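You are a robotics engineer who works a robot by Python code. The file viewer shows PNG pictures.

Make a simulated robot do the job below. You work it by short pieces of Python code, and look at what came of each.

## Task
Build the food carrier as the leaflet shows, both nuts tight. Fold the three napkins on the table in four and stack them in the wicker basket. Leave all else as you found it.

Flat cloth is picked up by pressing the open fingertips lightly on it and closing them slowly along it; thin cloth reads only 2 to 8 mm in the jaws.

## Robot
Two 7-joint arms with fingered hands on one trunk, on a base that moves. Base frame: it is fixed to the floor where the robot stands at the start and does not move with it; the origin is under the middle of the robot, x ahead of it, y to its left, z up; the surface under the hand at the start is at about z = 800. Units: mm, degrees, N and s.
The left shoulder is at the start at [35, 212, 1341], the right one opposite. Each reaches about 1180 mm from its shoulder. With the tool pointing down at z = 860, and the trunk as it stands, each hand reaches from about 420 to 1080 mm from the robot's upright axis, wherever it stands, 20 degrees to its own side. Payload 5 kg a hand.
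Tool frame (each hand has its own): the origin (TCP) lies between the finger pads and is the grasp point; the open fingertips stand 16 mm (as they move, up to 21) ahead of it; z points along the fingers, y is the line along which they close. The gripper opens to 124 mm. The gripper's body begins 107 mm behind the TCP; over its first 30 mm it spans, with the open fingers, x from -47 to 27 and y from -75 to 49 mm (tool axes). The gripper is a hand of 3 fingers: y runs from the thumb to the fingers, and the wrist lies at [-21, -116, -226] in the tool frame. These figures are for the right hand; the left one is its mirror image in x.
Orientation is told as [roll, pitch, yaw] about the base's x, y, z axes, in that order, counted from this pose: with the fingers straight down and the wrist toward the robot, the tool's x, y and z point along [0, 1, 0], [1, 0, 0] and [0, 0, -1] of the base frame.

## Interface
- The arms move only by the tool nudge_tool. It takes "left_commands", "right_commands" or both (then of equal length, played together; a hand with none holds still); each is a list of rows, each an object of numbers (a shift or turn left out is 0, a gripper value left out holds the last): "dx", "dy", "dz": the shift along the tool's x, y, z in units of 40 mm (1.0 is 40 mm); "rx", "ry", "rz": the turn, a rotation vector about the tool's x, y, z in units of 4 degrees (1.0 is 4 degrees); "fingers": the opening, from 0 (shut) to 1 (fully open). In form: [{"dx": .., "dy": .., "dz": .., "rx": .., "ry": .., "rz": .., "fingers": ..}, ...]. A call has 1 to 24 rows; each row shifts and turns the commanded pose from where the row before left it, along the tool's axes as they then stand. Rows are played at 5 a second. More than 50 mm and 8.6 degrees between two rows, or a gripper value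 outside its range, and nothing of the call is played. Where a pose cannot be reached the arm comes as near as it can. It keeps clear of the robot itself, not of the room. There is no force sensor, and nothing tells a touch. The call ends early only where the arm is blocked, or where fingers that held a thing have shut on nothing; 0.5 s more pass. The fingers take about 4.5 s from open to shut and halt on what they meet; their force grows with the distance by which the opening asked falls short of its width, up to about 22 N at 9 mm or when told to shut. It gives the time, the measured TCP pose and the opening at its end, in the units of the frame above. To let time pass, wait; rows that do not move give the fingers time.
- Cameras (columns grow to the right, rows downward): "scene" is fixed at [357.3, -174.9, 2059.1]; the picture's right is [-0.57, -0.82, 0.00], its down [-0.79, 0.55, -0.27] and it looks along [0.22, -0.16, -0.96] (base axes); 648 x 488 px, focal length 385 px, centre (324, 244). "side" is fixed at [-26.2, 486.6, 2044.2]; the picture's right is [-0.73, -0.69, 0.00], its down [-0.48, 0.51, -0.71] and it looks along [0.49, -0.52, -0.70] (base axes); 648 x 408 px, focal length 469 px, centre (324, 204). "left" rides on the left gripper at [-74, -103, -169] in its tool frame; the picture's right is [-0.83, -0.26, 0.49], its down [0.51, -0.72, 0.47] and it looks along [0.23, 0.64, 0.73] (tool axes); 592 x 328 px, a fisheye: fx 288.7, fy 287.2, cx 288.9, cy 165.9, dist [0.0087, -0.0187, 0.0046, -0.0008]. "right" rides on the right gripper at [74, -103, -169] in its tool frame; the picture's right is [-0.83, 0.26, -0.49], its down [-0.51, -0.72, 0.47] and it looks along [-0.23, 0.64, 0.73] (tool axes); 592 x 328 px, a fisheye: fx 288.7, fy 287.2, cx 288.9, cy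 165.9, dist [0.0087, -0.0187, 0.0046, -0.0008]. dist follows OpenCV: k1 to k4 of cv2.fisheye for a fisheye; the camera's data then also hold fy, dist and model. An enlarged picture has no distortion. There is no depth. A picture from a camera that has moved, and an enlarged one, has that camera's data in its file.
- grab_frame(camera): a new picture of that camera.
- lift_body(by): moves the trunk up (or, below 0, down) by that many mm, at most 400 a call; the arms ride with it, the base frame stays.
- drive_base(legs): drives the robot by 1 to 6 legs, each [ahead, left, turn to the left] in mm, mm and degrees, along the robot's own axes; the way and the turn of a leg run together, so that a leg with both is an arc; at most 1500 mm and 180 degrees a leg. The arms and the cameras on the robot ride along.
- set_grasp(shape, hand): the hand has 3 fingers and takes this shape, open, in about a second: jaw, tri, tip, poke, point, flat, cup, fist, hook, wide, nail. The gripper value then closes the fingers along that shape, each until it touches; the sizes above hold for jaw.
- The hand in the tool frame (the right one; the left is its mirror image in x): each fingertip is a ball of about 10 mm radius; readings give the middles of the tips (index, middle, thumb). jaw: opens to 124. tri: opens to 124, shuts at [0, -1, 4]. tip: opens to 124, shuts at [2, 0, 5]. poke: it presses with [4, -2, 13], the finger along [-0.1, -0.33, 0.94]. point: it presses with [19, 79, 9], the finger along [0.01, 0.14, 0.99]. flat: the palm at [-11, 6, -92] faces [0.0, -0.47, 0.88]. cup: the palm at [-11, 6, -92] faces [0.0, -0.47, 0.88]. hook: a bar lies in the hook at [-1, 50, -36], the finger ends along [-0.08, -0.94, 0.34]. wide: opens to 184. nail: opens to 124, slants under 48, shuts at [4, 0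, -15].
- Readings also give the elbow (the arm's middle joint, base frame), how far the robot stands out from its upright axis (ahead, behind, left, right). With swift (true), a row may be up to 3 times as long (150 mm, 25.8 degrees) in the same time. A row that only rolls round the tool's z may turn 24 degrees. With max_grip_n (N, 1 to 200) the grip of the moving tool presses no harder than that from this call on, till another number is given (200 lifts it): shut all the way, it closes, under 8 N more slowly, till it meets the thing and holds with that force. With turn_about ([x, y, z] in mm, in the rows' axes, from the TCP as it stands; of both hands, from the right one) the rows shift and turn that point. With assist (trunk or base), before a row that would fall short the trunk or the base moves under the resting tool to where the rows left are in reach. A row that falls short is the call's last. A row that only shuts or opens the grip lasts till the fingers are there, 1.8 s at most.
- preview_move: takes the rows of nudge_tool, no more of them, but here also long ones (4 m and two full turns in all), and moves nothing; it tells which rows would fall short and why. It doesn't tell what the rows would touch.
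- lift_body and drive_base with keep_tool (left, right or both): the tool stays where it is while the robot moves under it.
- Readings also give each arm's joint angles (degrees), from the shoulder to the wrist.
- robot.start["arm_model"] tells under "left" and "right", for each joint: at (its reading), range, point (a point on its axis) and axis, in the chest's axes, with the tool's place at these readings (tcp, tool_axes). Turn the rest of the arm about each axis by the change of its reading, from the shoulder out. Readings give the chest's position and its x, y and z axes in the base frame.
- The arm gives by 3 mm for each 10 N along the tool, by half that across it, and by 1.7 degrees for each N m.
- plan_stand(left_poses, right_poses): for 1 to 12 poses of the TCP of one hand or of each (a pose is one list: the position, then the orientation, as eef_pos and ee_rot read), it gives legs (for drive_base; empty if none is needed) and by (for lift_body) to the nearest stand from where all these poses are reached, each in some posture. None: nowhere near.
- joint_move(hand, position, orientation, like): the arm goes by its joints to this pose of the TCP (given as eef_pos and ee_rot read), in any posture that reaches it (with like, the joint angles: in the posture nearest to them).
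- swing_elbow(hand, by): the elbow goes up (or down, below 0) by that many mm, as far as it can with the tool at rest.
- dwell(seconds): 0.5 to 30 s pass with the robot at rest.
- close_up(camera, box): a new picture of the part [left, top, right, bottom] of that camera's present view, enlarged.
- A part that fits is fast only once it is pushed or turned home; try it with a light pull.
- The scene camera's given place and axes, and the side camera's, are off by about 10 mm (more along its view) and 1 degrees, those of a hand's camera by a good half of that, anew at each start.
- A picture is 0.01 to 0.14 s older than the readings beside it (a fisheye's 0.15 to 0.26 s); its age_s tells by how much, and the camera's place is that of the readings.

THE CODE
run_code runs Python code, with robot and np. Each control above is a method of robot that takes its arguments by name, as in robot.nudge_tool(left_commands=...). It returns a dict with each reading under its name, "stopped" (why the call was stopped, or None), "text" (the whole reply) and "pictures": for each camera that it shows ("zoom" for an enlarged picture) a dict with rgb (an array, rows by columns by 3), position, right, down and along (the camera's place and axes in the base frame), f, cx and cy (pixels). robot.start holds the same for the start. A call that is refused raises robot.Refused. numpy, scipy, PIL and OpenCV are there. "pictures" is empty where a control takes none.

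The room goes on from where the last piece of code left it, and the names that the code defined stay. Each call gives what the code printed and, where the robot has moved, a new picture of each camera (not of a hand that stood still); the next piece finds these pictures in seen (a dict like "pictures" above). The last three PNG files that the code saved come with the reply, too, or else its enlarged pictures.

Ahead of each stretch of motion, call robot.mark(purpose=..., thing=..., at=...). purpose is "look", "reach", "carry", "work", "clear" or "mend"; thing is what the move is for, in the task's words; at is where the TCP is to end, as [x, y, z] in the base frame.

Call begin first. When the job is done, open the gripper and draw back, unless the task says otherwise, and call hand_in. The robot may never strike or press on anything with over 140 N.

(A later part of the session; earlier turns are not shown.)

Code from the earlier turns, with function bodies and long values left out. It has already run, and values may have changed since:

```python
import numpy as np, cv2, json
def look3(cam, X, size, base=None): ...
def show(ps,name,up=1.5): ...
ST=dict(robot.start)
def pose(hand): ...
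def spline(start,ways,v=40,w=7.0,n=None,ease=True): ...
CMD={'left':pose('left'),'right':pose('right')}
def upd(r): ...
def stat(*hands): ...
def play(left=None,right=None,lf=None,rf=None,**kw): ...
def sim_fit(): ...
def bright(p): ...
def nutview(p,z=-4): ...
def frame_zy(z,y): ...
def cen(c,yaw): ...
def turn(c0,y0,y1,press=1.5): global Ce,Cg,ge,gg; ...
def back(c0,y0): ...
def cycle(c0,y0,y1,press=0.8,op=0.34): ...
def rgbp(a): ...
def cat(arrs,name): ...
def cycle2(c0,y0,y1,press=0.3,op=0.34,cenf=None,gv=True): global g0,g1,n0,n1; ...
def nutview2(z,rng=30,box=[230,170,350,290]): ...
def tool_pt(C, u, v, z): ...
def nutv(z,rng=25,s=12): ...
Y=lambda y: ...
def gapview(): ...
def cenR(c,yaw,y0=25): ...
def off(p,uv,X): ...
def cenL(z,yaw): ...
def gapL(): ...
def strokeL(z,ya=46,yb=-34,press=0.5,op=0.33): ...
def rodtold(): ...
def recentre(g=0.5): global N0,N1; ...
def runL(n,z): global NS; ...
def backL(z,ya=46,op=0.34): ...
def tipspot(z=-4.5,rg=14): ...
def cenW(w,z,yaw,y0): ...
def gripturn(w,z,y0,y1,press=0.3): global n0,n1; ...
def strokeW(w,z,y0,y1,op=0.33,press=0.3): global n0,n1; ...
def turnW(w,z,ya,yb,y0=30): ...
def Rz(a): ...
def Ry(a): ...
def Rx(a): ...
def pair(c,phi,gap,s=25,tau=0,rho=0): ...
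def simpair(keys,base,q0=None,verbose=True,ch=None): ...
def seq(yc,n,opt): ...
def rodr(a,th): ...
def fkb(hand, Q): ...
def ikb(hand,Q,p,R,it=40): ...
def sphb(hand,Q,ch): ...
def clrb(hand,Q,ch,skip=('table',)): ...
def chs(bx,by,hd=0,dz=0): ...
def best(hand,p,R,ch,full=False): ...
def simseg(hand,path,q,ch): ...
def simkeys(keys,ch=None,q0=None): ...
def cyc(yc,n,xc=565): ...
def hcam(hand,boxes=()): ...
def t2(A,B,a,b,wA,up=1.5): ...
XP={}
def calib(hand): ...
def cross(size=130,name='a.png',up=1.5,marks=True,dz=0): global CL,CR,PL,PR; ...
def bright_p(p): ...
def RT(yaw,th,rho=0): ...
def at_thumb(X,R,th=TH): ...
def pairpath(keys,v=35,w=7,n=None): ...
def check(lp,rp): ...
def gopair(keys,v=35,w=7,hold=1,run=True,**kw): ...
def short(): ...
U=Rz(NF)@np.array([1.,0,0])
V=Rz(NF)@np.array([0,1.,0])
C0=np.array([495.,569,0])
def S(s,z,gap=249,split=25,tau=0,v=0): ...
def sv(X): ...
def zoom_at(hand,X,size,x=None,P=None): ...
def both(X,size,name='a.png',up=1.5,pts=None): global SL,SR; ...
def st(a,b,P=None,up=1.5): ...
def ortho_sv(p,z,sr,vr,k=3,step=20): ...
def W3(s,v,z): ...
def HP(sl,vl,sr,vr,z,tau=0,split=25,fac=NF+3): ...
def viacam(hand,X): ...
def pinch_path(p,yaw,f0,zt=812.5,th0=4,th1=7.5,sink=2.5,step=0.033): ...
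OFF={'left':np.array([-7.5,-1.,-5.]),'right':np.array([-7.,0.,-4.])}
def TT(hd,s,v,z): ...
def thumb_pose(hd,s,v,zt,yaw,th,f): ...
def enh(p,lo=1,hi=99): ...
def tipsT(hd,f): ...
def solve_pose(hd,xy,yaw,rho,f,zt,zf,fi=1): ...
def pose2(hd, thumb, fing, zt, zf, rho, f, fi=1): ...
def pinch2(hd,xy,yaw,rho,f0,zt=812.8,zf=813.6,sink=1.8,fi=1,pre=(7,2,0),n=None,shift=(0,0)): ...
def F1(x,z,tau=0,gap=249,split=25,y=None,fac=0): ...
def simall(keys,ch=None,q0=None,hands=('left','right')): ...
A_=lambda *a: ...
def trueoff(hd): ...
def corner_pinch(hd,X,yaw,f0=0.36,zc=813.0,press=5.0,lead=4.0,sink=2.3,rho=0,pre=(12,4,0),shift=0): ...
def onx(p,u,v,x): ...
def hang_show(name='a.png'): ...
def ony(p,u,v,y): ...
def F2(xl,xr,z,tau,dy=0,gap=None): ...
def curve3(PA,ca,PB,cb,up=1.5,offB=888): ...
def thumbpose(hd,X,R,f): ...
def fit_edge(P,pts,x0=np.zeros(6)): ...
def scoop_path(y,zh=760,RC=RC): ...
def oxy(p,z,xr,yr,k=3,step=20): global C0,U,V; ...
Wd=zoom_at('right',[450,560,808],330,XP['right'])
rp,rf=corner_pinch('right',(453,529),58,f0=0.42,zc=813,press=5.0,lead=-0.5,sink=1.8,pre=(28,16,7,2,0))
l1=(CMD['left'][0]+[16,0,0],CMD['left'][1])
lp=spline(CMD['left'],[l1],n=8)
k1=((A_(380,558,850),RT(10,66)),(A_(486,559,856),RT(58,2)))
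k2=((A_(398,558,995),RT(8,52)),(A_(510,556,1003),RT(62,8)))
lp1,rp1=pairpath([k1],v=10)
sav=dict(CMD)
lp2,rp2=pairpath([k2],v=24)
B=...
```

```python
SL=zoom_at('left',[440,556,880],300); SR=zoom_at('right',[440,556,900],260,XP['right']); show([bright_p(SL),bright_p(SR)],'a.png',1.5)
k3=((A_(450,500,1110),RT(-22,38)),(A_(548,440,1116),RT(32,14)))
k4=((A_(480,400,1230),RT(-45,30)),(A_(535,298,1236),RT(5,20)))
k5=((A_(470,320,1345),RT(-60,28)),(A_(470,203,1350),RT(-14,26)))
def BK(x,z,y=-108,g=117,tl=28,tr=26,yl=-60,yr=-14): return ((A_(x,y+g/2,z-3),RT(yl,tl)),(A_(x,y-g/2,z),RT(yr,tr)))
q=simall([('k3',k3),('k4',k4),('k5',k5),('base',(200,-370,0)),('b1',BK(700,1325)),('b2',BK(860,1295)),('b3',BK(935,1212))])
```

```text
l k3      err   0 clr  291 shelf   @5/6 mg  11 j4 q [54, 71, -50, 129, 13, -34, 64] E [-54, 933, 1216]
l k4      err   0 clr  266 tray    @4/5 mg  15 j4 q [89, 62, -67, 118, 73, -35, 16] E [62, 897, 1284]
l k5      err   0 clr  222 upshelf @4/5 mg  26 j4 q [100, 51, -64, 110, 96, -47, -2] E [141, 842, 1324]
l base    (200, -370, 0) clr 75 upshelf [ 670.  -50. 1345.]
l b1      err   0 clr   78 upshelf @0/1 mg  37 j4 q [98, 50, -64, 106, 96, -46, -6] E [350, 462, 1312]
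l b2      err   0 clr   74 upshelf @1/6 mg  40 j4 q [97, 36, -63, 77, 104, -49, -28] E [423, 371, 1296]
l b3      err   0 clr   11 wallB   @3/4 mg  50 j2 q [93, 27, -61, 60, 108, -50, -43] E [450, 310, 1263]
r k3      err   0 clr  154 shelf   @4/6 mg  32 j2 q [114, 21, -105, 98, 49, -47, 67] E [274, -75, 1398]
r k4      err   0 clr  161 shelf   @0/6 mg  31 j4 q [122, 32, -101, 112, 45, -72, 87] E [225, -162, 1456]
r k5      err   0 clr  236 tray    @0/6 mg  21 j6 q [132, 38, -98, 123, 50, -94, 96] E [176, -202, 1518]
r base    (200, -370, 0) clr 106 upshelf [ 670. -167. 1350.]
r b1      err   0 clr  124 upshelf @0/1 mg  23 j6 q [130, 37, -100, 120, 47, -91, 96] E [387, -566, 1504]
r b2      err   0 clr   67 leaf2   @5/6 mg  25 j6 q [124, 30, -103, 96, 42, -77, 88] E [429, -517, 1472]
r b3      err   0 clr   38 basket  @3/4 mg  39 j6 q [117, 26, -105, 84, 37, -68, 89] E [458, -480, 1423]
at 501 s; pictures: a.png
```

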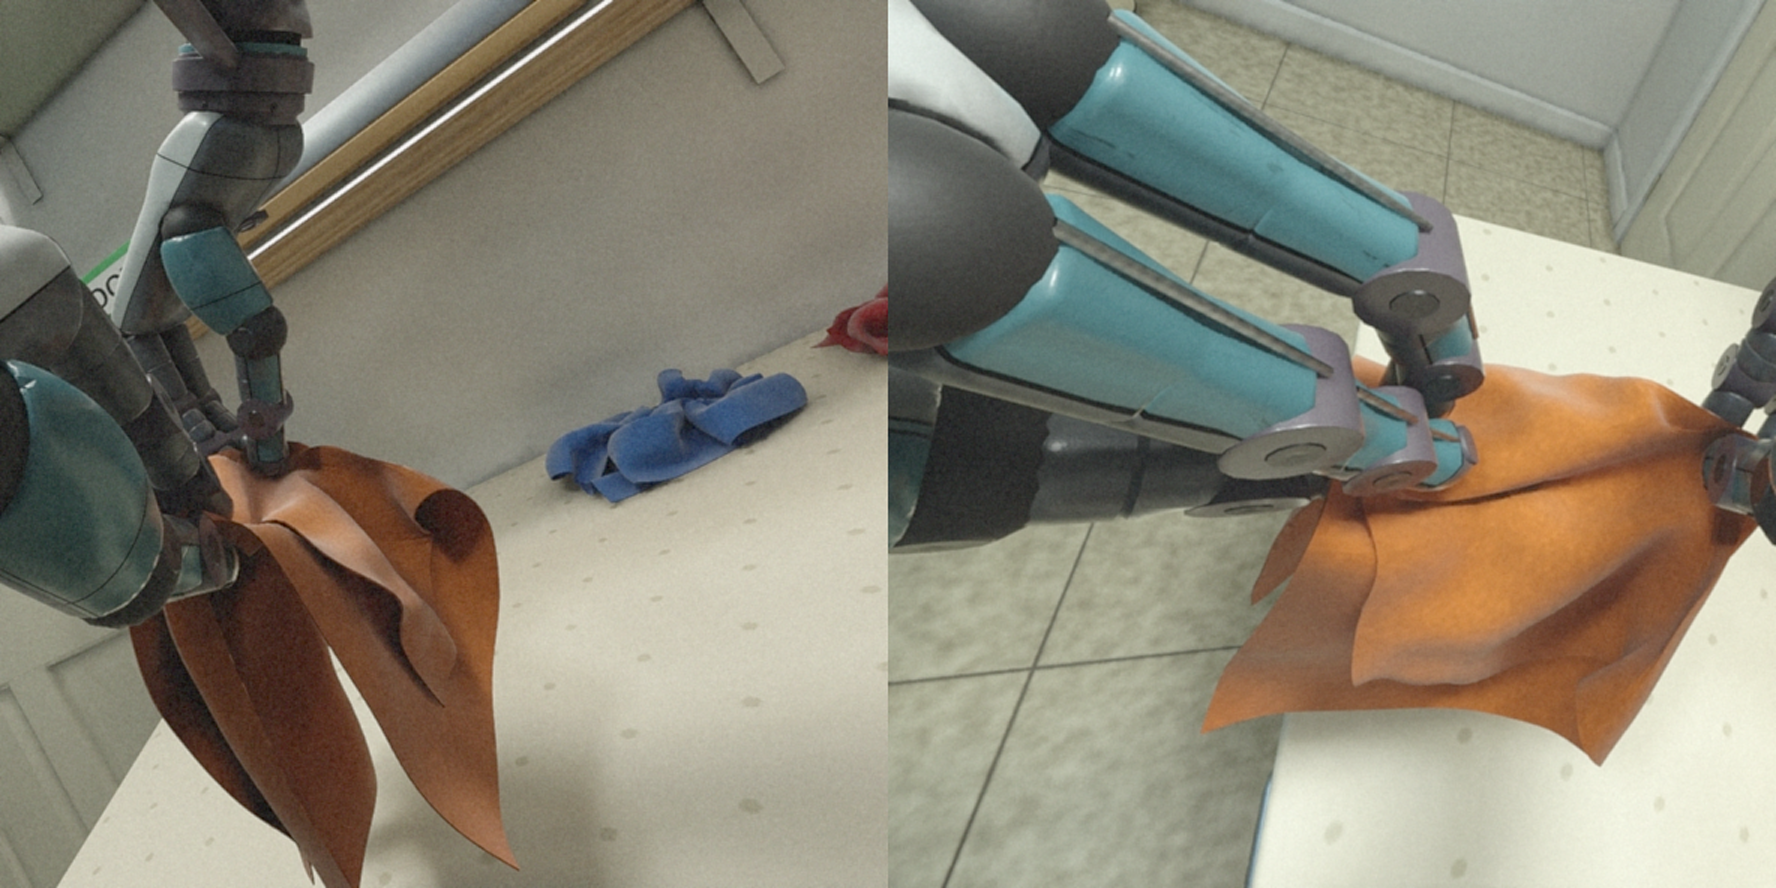

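```python
for a,b in [((518,868),(1202,732)),((445,706),(1355,684)),((455,490),(1601,766)),((313,884),(1252,604)),((358,890),(1252,604))]: st(a,b)
```

```text
[356.3 504.2 883.8] sv [-117.2  -98.5  883.8] [1.6, 1.6]
[395.1 509.  904.5] sv [-81.  -83.9 904.5] [1.3, 1.3]
[461.4 472.7 947.8] sv [  -7.5 -101.7  947.8] [1.4, 1.4]
[357.8 550.  890.4] sv [-127.6  -53.9  890.4] [8.5, 8.5]
[360.  546.2 883.1] sv [-124.5  -57.   883.1] [2.5, 2.5]
at 501 s; pictures: none, as the robot has not moved
```

```python
k3=((A_(450,500,1110),RT(-22,38)),(A_(548,440,1116),RT(32,14)))
k4=((A_(480,401,1230),RT(-45,30)),(A_(535,297,1236),RT(5,20)))
k5=((A_(470,321,1345),RT(-60,28)),(A_(470,202,1349),RT(-14,26)))
robot.mark(purpose='carry',thing='orange napkin',at=[470,202,1349])
gopair([k3,k4,k5],v=32,w=6,hold=2)
A=zoom_at('left',[470,260,1270],300); B=zoom_at('right',[470,260,1270],300); show([bright_p(A),bright_p(B)],'a.png',1.5)
```

```text
rows 18
L err   0 clr  222 upshelf @17/18 mg  11 j4 q [99, 51, -63, 110, 96, -47, -2] E [141, 842, 1323]
R err   0 clr  148 shelf   @4/18 mg  21 j6 q [132, 38, -98, 123, 50, -94, 96] E [176, -203, 1517]
l [467.7, 318.5, 1346.6] [-0.1, -28.3, -60.2] w 0.0 E [ 143.  840. 1316.] tips [[-5.1, 6.9, 5.7], [14.8, 5.7, 5.0], [2.7, -11.1, 4.5]] | cmd [ 470.  321. 1345.]
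r [470.0, 204.7, 1348.5] [0.0, -25.9, -13.7] w 7.8 E [ 179. -203. 1510.] tips [[9.9, 12.1, 3.5], [-15.3, 9.6, 2.7], [0.2, -6.7, 1.3]] | cmd [ 470.  202. 1349.]
t 506.1
at 509 s; pictures: scene, right, left, side, a.png
```

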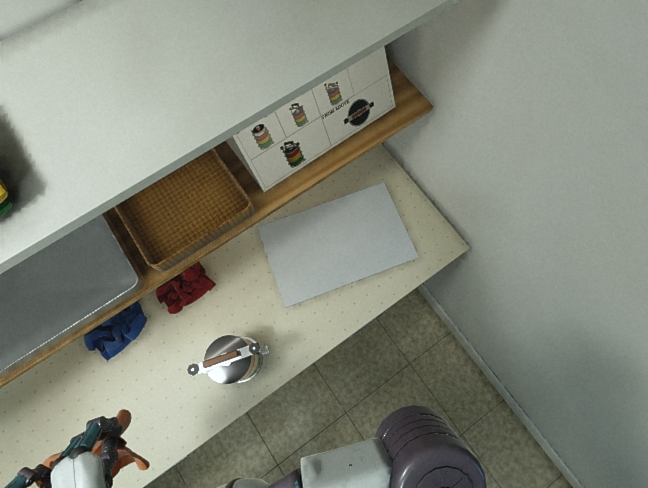

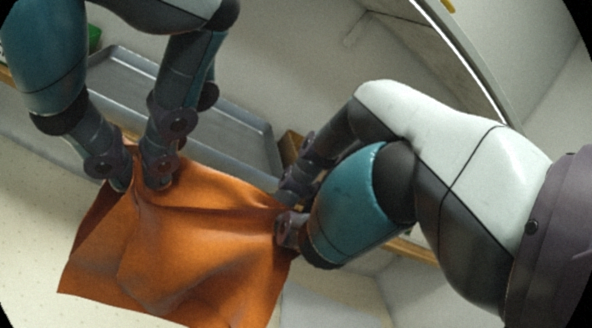

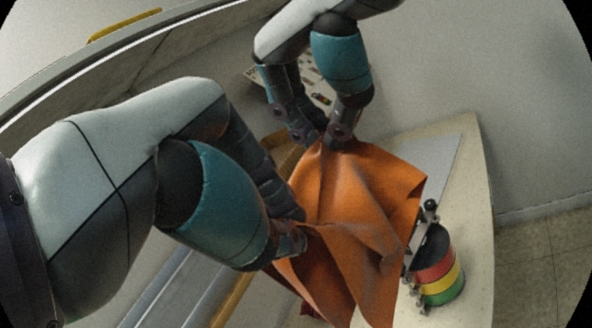

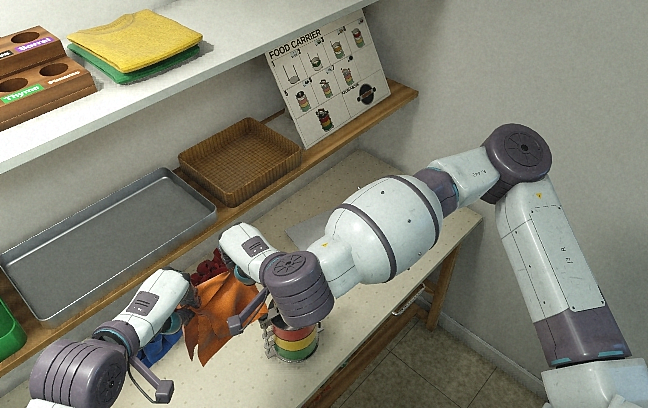

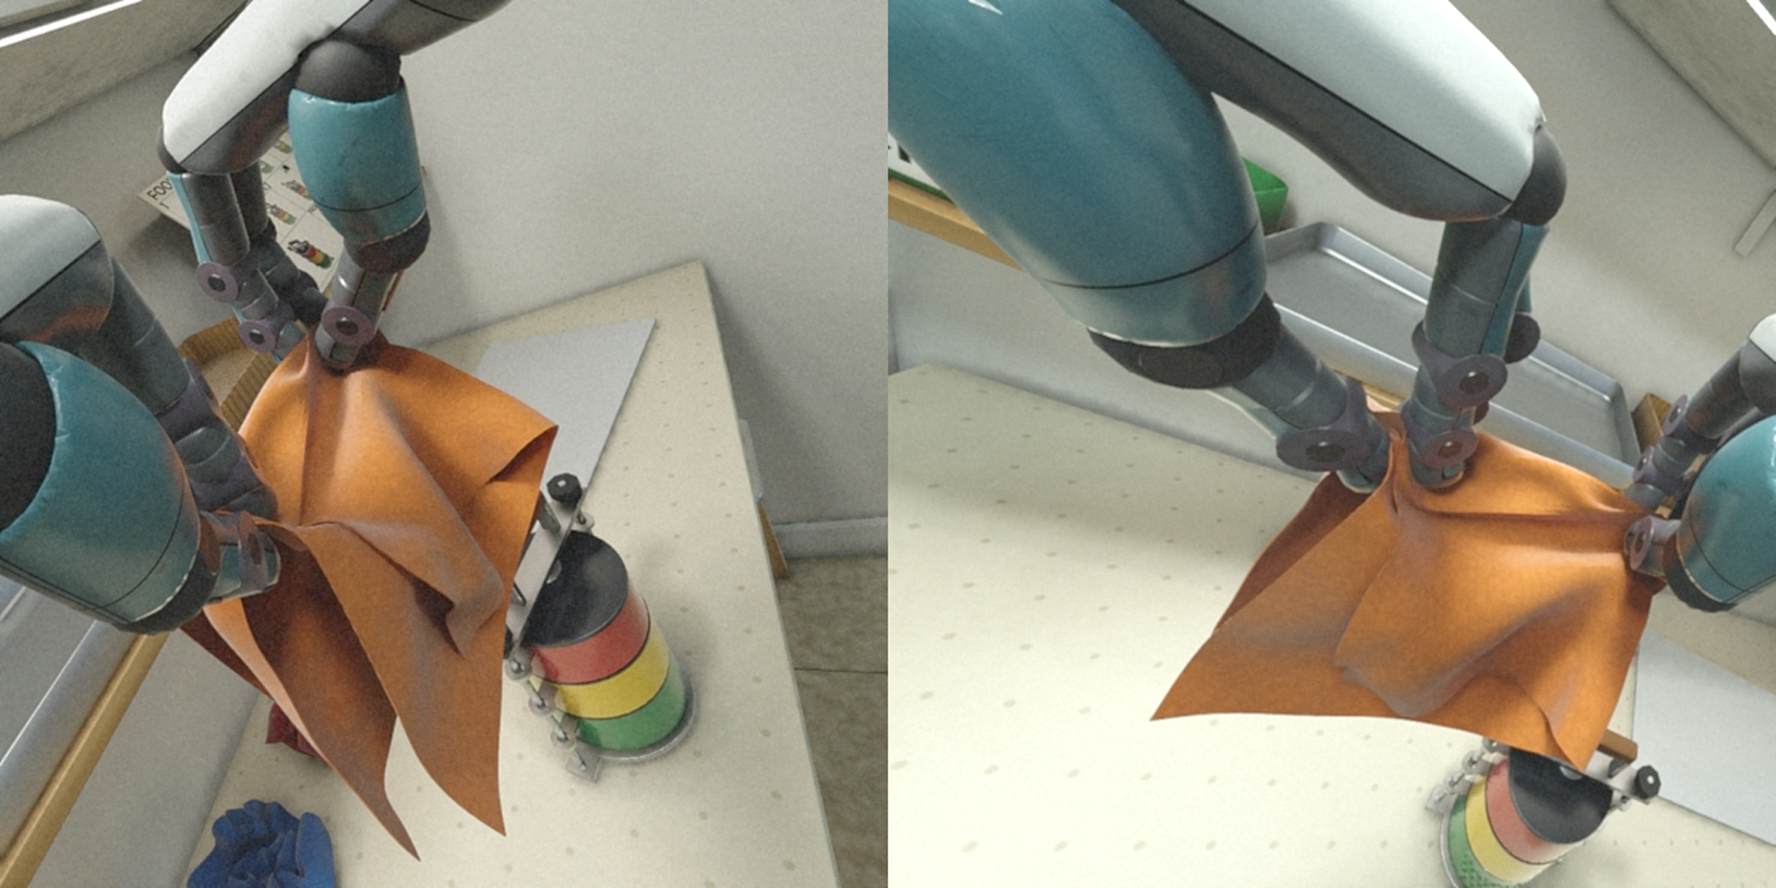

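```python
k5=((A_(470,317.5,1345),RT(-60,28)),(A_(470,205.5,1349),RT(-14,26)))
robot.mark(purpose='carry',thing='orange napkin',at=[670,-165,1349])
r=play(left=[k5[0]],right=[k5[1]])
def drive(legs,**kw):
    b0=np.array(ST['robot x, y, heading']); P0={hd:pose(hd) for hd in CMD}; r=upd(robot.drive_base(legs=legs,**kw))
    for hd in('left','right'): CMD[hd]=pose(hd)
    print('drive',r['stopped'],b0,'->',ST['robot x, y, heading']); return r
r=drive([[195,-368,0]]); stat()
z=look3('scene',[800,-100,1240],480); z2=look3('side',[800,-100,1240],480); show([bright_p(z),bright_p(z2)],'a.png',1.3)
```

```text
drive None [-217.5  276.7    0.3] -> [-24.0, -87.4, 0.3]
left [662.8, -45.5, 1346.6] [-0.1, -28.1, -60.1] w 0.0 E [338.0, 476.0, 1320.1] q [98.7, 50.8, -62.4, 110.3, 95.2, -47.4, -1.2] tips [[-5.1, 6.9, 5.7], [14.8, 5.7, 5.0], [2.7, -11.1, 4.5]] | cmd [ 662.8  -45.5 1346.6] [ -0.1 -28.1 -60.1]
right [664.5, -155.3, 1349.6] [-0.1, -25.9, -13.7] w 7.8 E [375.9, -563.2, 1511.0] q [131.1, 37.9, -96.9, 122.5, 49.5, -94.6, 95.7] tips [[9.9, 12.1, 3.5], [-15.3, 9.6, 2.7], [0.2, -6.7, 1.3]] | cmd [ 664.5 -155.3 1349.6] [ -0.1 -25.9 -13.7]
t 515.5 chest [-7.1, -86.3, 1346.4] base [-24.0, -87.4, 0.3]
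at 517 s; pictures: scene, right, left, side, a.png
```

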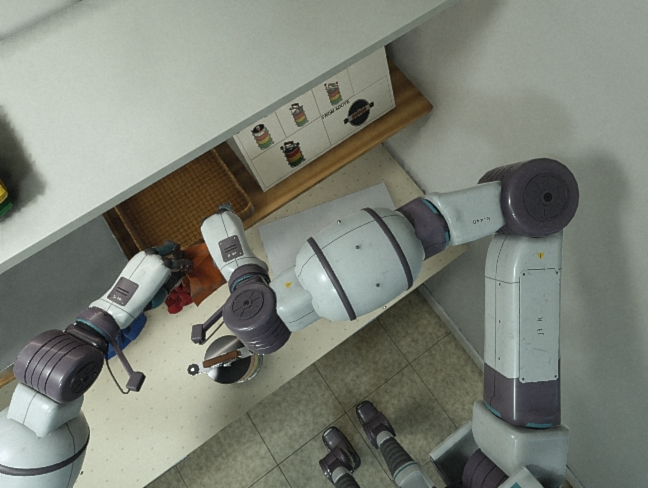

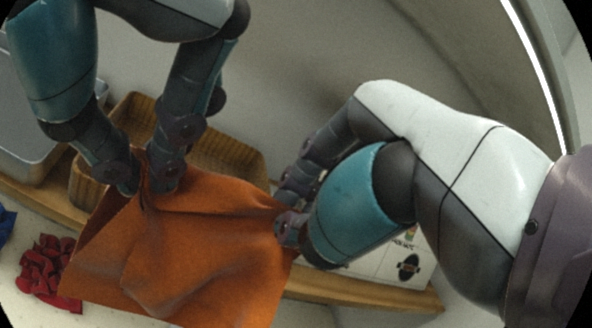

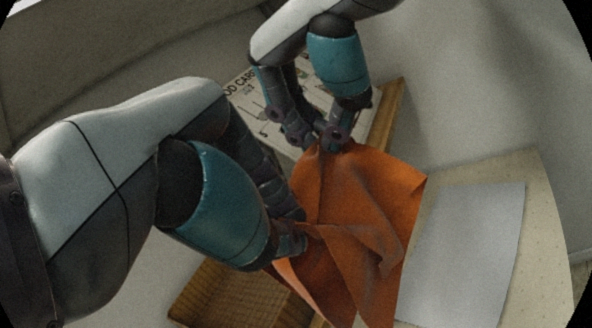

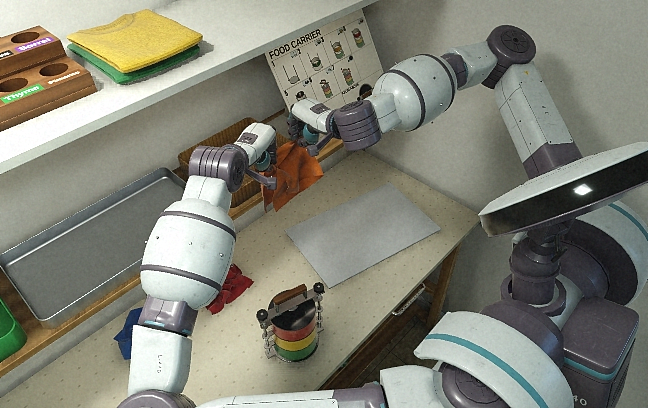

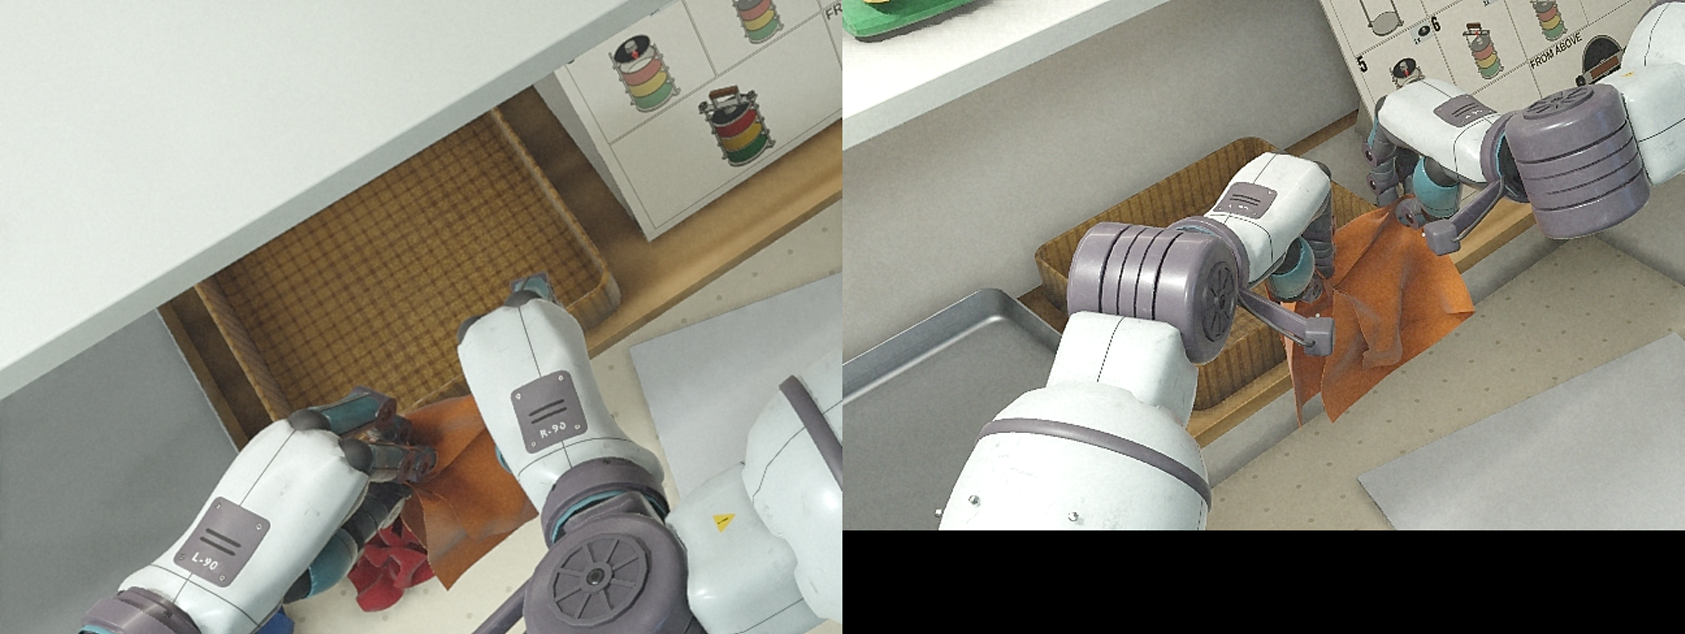

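```python
def BK(x,z,y=-102,g=111,tl=28,tr=26,yl=-60,yr=-14): return ((A_(x,y+g/2,z-3),RT(yl,tl)),(A_(x,y-g/2,z),RT(yr,tr)))
robot.mark(purpose='carry',thing='orange napkin',at=[850,-158,1262])
gopair([BK(650,1300),BK(668,1272),BK(760,1268),BK(850,1262)],v=20,hold=2)
z=look3('scene',[840,-100,1220],340); z2=look3('side',[840,-100,1220],340); show([bright_p(z),bright_p(z2)],'a.png',1.3)
A=zoom_at('left',[810,-100,1230],260); B=zoom_at('right',[810,-100,1230],260); show([bright_p(A),bright_p(B)],'b.png',1.5)
```

```text
rows 15
L err   0 clr   79 tray    @14/15 mg  30 j4 q [94, 36, -63, 79, 103, -48, -28] E [412, 381, 1276]
R err   0 clr   76 leaf2   @14/15 mg  17 j4 q [121, 31, -103, 98, 40, -77, 90] E [428, -512, 1453]
l [850.9, -47.7, 1258.3] [-0.1, -28.2, -59.9] w 0.0 E [ 413.  379. 1273.] tips [[-5.0, 6.5, 5.9], [14.8, 5.7, 5.0], [2.7, -11.1, 4.5]] | cmd [ 850.   -46.5 1259. ]
r [851.0, -158.3, 1261.1] [0.2, -25.9, -14.0] w 7.8 E [ 429. -514. 1449.] tips [[9.9, 12.1, 3.5], [-15.3, 9.6, 2.7], [0.2, -6.7, 1.3]] | cmd [ 850.  -157.5 1262. ]
t 523.0
at 523 s; pictures: scene, right, left, side, a.png, b.png
```

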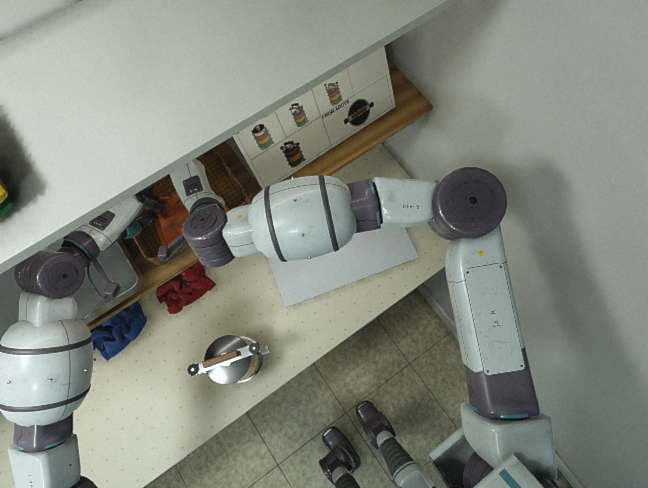

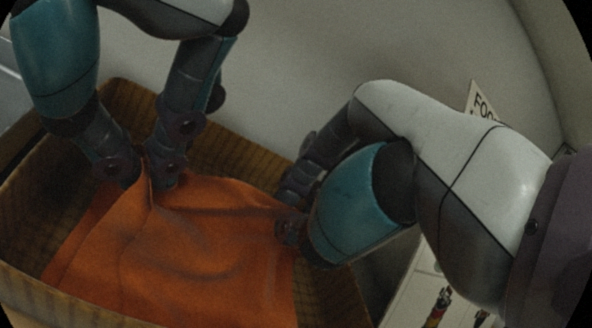

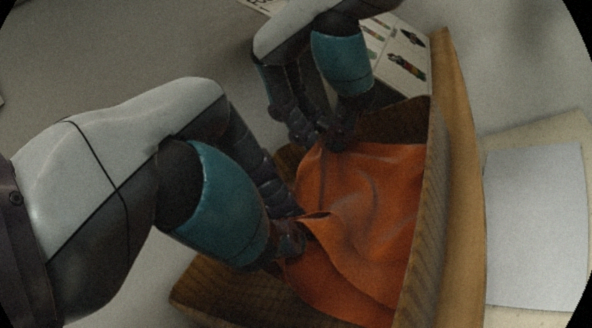

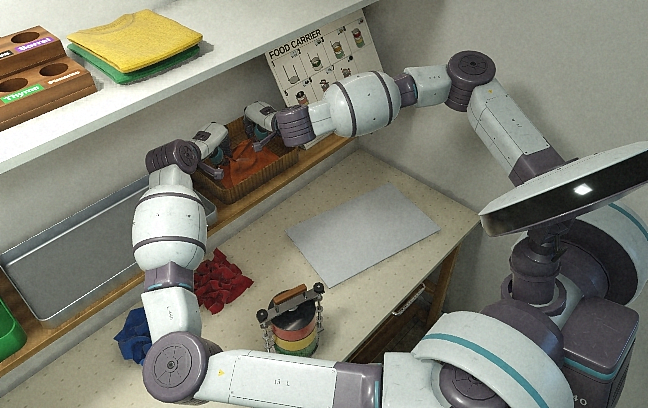

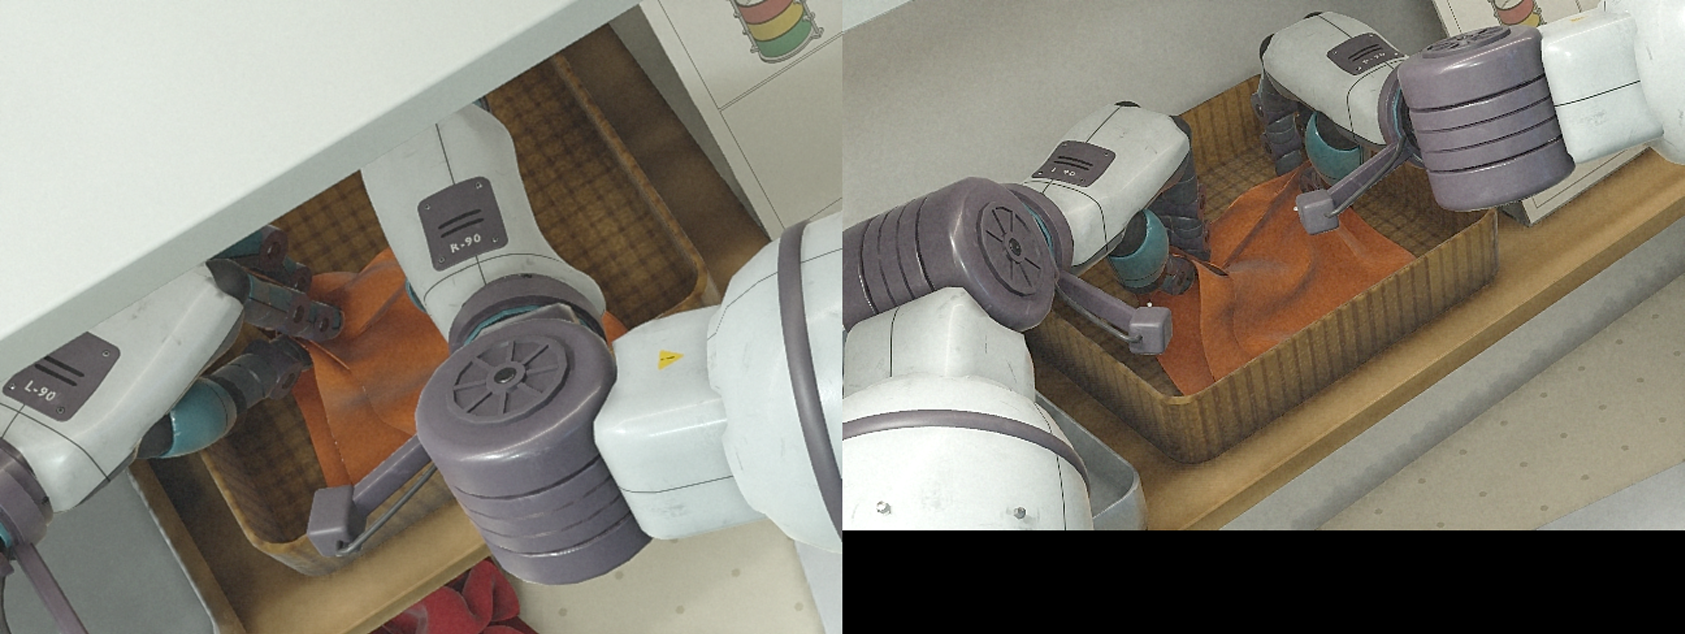

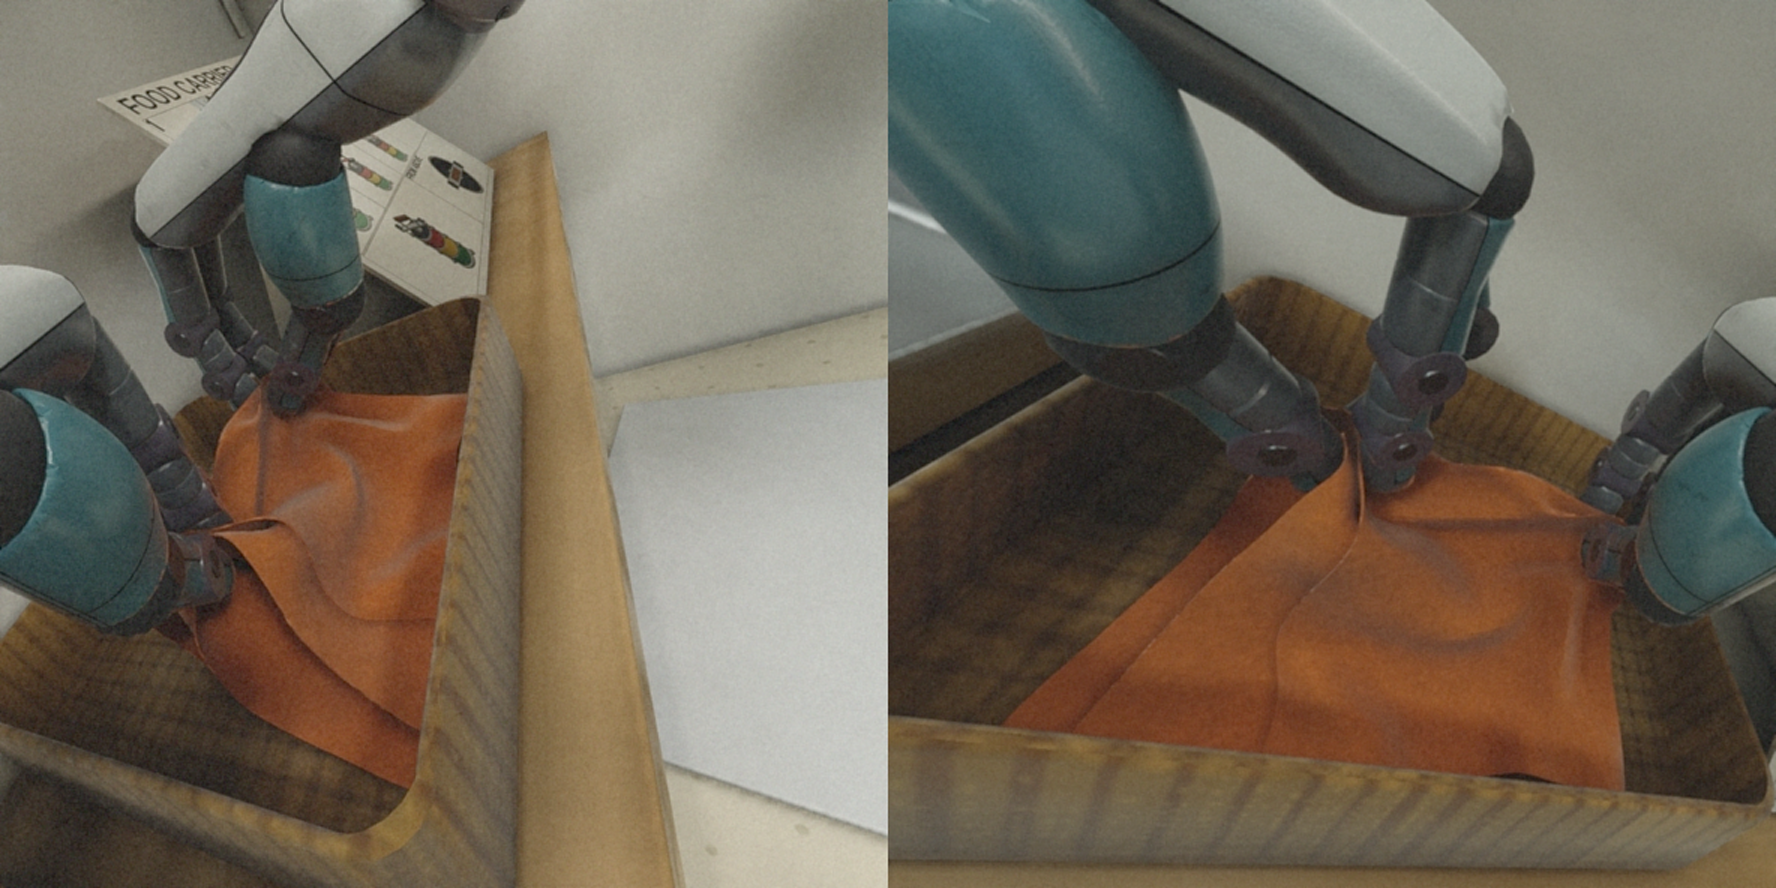

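```python
robot.mark(purpose='carry',thing='orange napkin',at=[922,-158,1211])
gopair([BK(895,1238),BK(922,1211)],v=14,hold=2)
z2=look3('side',[860,-100,1210],340)
A=zoom_at('left',[870,-100,1195],230); B=zoom_at('right',[870,-100,1195],230); show([bright_p(A),bright_p(B),bright_p(z2)],'b.png',1.0)
```

```text
rows 8
L err   0 clr   19 tray    @7/8 mg  50 j2 q [92, 28, -60, 62, 106, -50, -41] E [442, 321, 1257]
R err   0 clr   37 basket  @7/8 mg  38 j6 q [116, 26, -104, 85, 36, -70, 89] E [453, -478, 1416]
l [920.7, -48.0, 1212.6] [-0.1, -28.3, -59.9] w 0.0 E [ 442.  320. 1258.] tips [[-5.0, 6.5, 5.9], [14.8, 5.7, 5.0], [2.7, -11.1, 4.5]] | cmd [ 922.   -46.5 1208. ]
r [921.8, -158.3, 1211.1] [0.2, -25.9, -14.0] w 7.8 E [ 452. -478. 1416.] tips [[9.9, 12.1, 3.5], [-15.3, 9.6, 2.7], [0.2, -6.7, 1.3]] | cmd [ 922.  -157.5 1211. ]
t 525.3
at 525 s; pictures: scene, right, left, side, b.png
```

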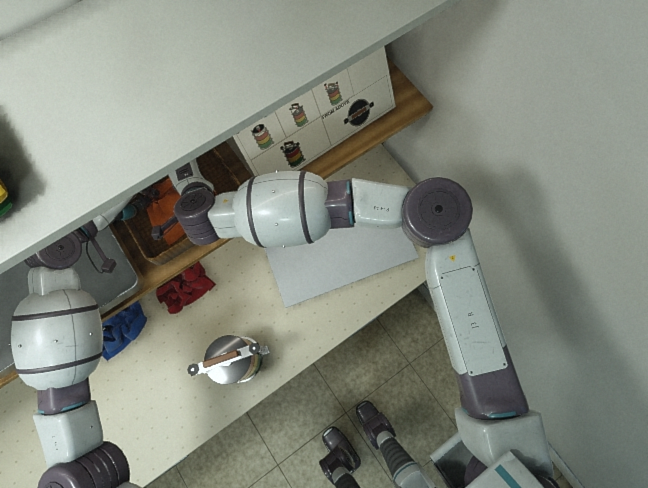

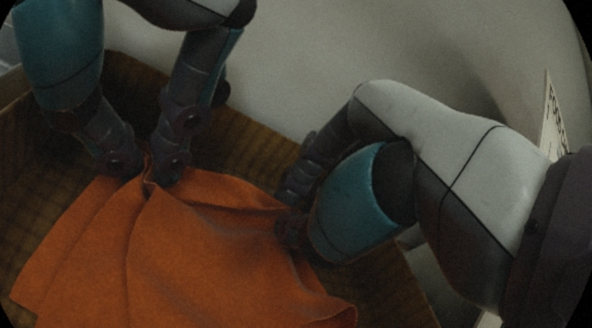

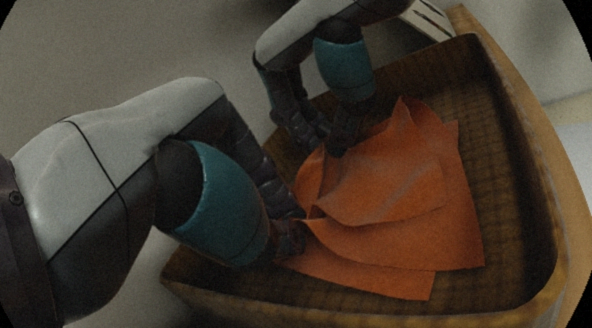

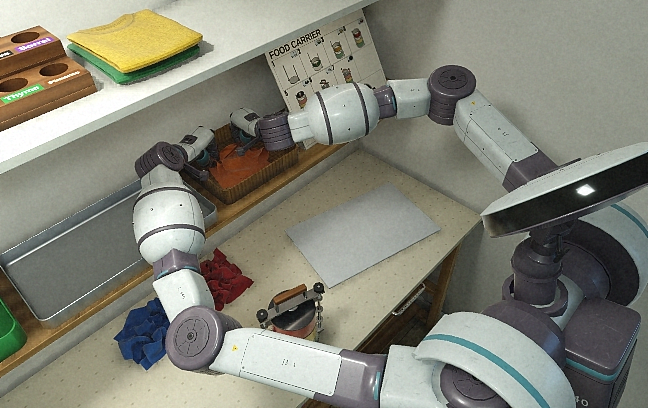

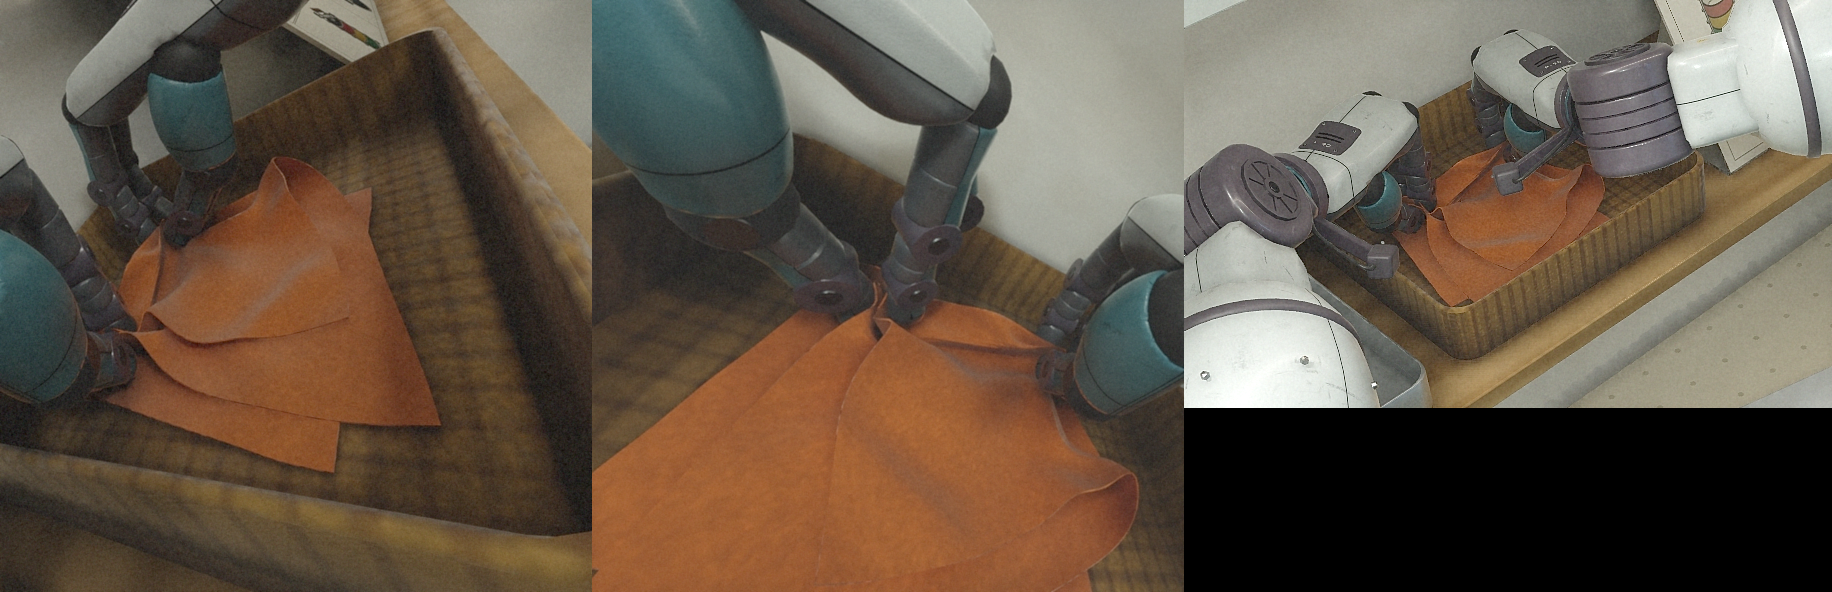

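```python
robot.mark(purpose='clear',thing='orange napkin',at=[905,-160,1270])
l0=(CMD['left'][0]+[0,0,9],CMD['left'][1]); r0=CMD['right']
l1=(l0[0]+[-2,4,5],l0[1]); r1=(r0[0]+[0,0,5],r0[1])
l2=(l0[0]+[-7,16,20],l0[1]); r2=(r0[0]+[-2,-2,22],r0[1])
l3=(A_(895,-15,1278),RT(-56,20)); r3=(A_(902,-168,1278),RT(-10,18))
lp=[l0,l0,l0,l1,l1]+spline(l1,[l2,l3],n=6); rp=[r0,r0,r0,r1,r1]+spline(r1,[r2,r3],n=6)
if check(lp,rp):
    r=play(left=lp+[l3],right=rp+[r3],lf=[None,0.18],rf=[None,0.22]); short()
    z2=look3('side',[860,-100,1210],340); z=look3('scene',[840,-100,1200],340)
    SL=zoom_at('left',[870,-100,1190],240); SR=zoom_at('right',[870,-100,1190],240); show([bright_p(SL),bright_p(SR)],'b.png',1.5); show([bright_p(z),bright_p(z2)],'a.png',1.3)
```

```text
L err   0 clr   24 wallB   @0/11 mg  50 j2 q [100, 32, -65, 67, 101, -56, -27] E [434, 348, 1319]
R err   0 clr   37 basket  @0/11 mg  43 j3 q [121, 29, -100, 84, 52, -69, 75] E [435, -496, 1454]
l [895.7, -15.9, 1277.6] [-0.1, -20.1, -55.7] w 22.4 E [ 435.  350. 1319.] tips [[-9.0, 20.7, 4.5], [14.9, 21.0, 5.3], [0.1, -22.1, 3.6]] | cmd [ 895.  -15. 1278.]
r [902.9, -168.0, 1276.5] [0.0, -18.0, -9.8] w 27.5 E [ 436. -497. 1456.] tips [[9.5, 22.5, 5.3], [-15.6, 23.3, 4.7], [0.1, -23.3, 3.6]] | cmd [ 902. -168. 1278.]
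t 529.5
at 530 s; pictures: scene, right, left, side, b.png, a.png
```

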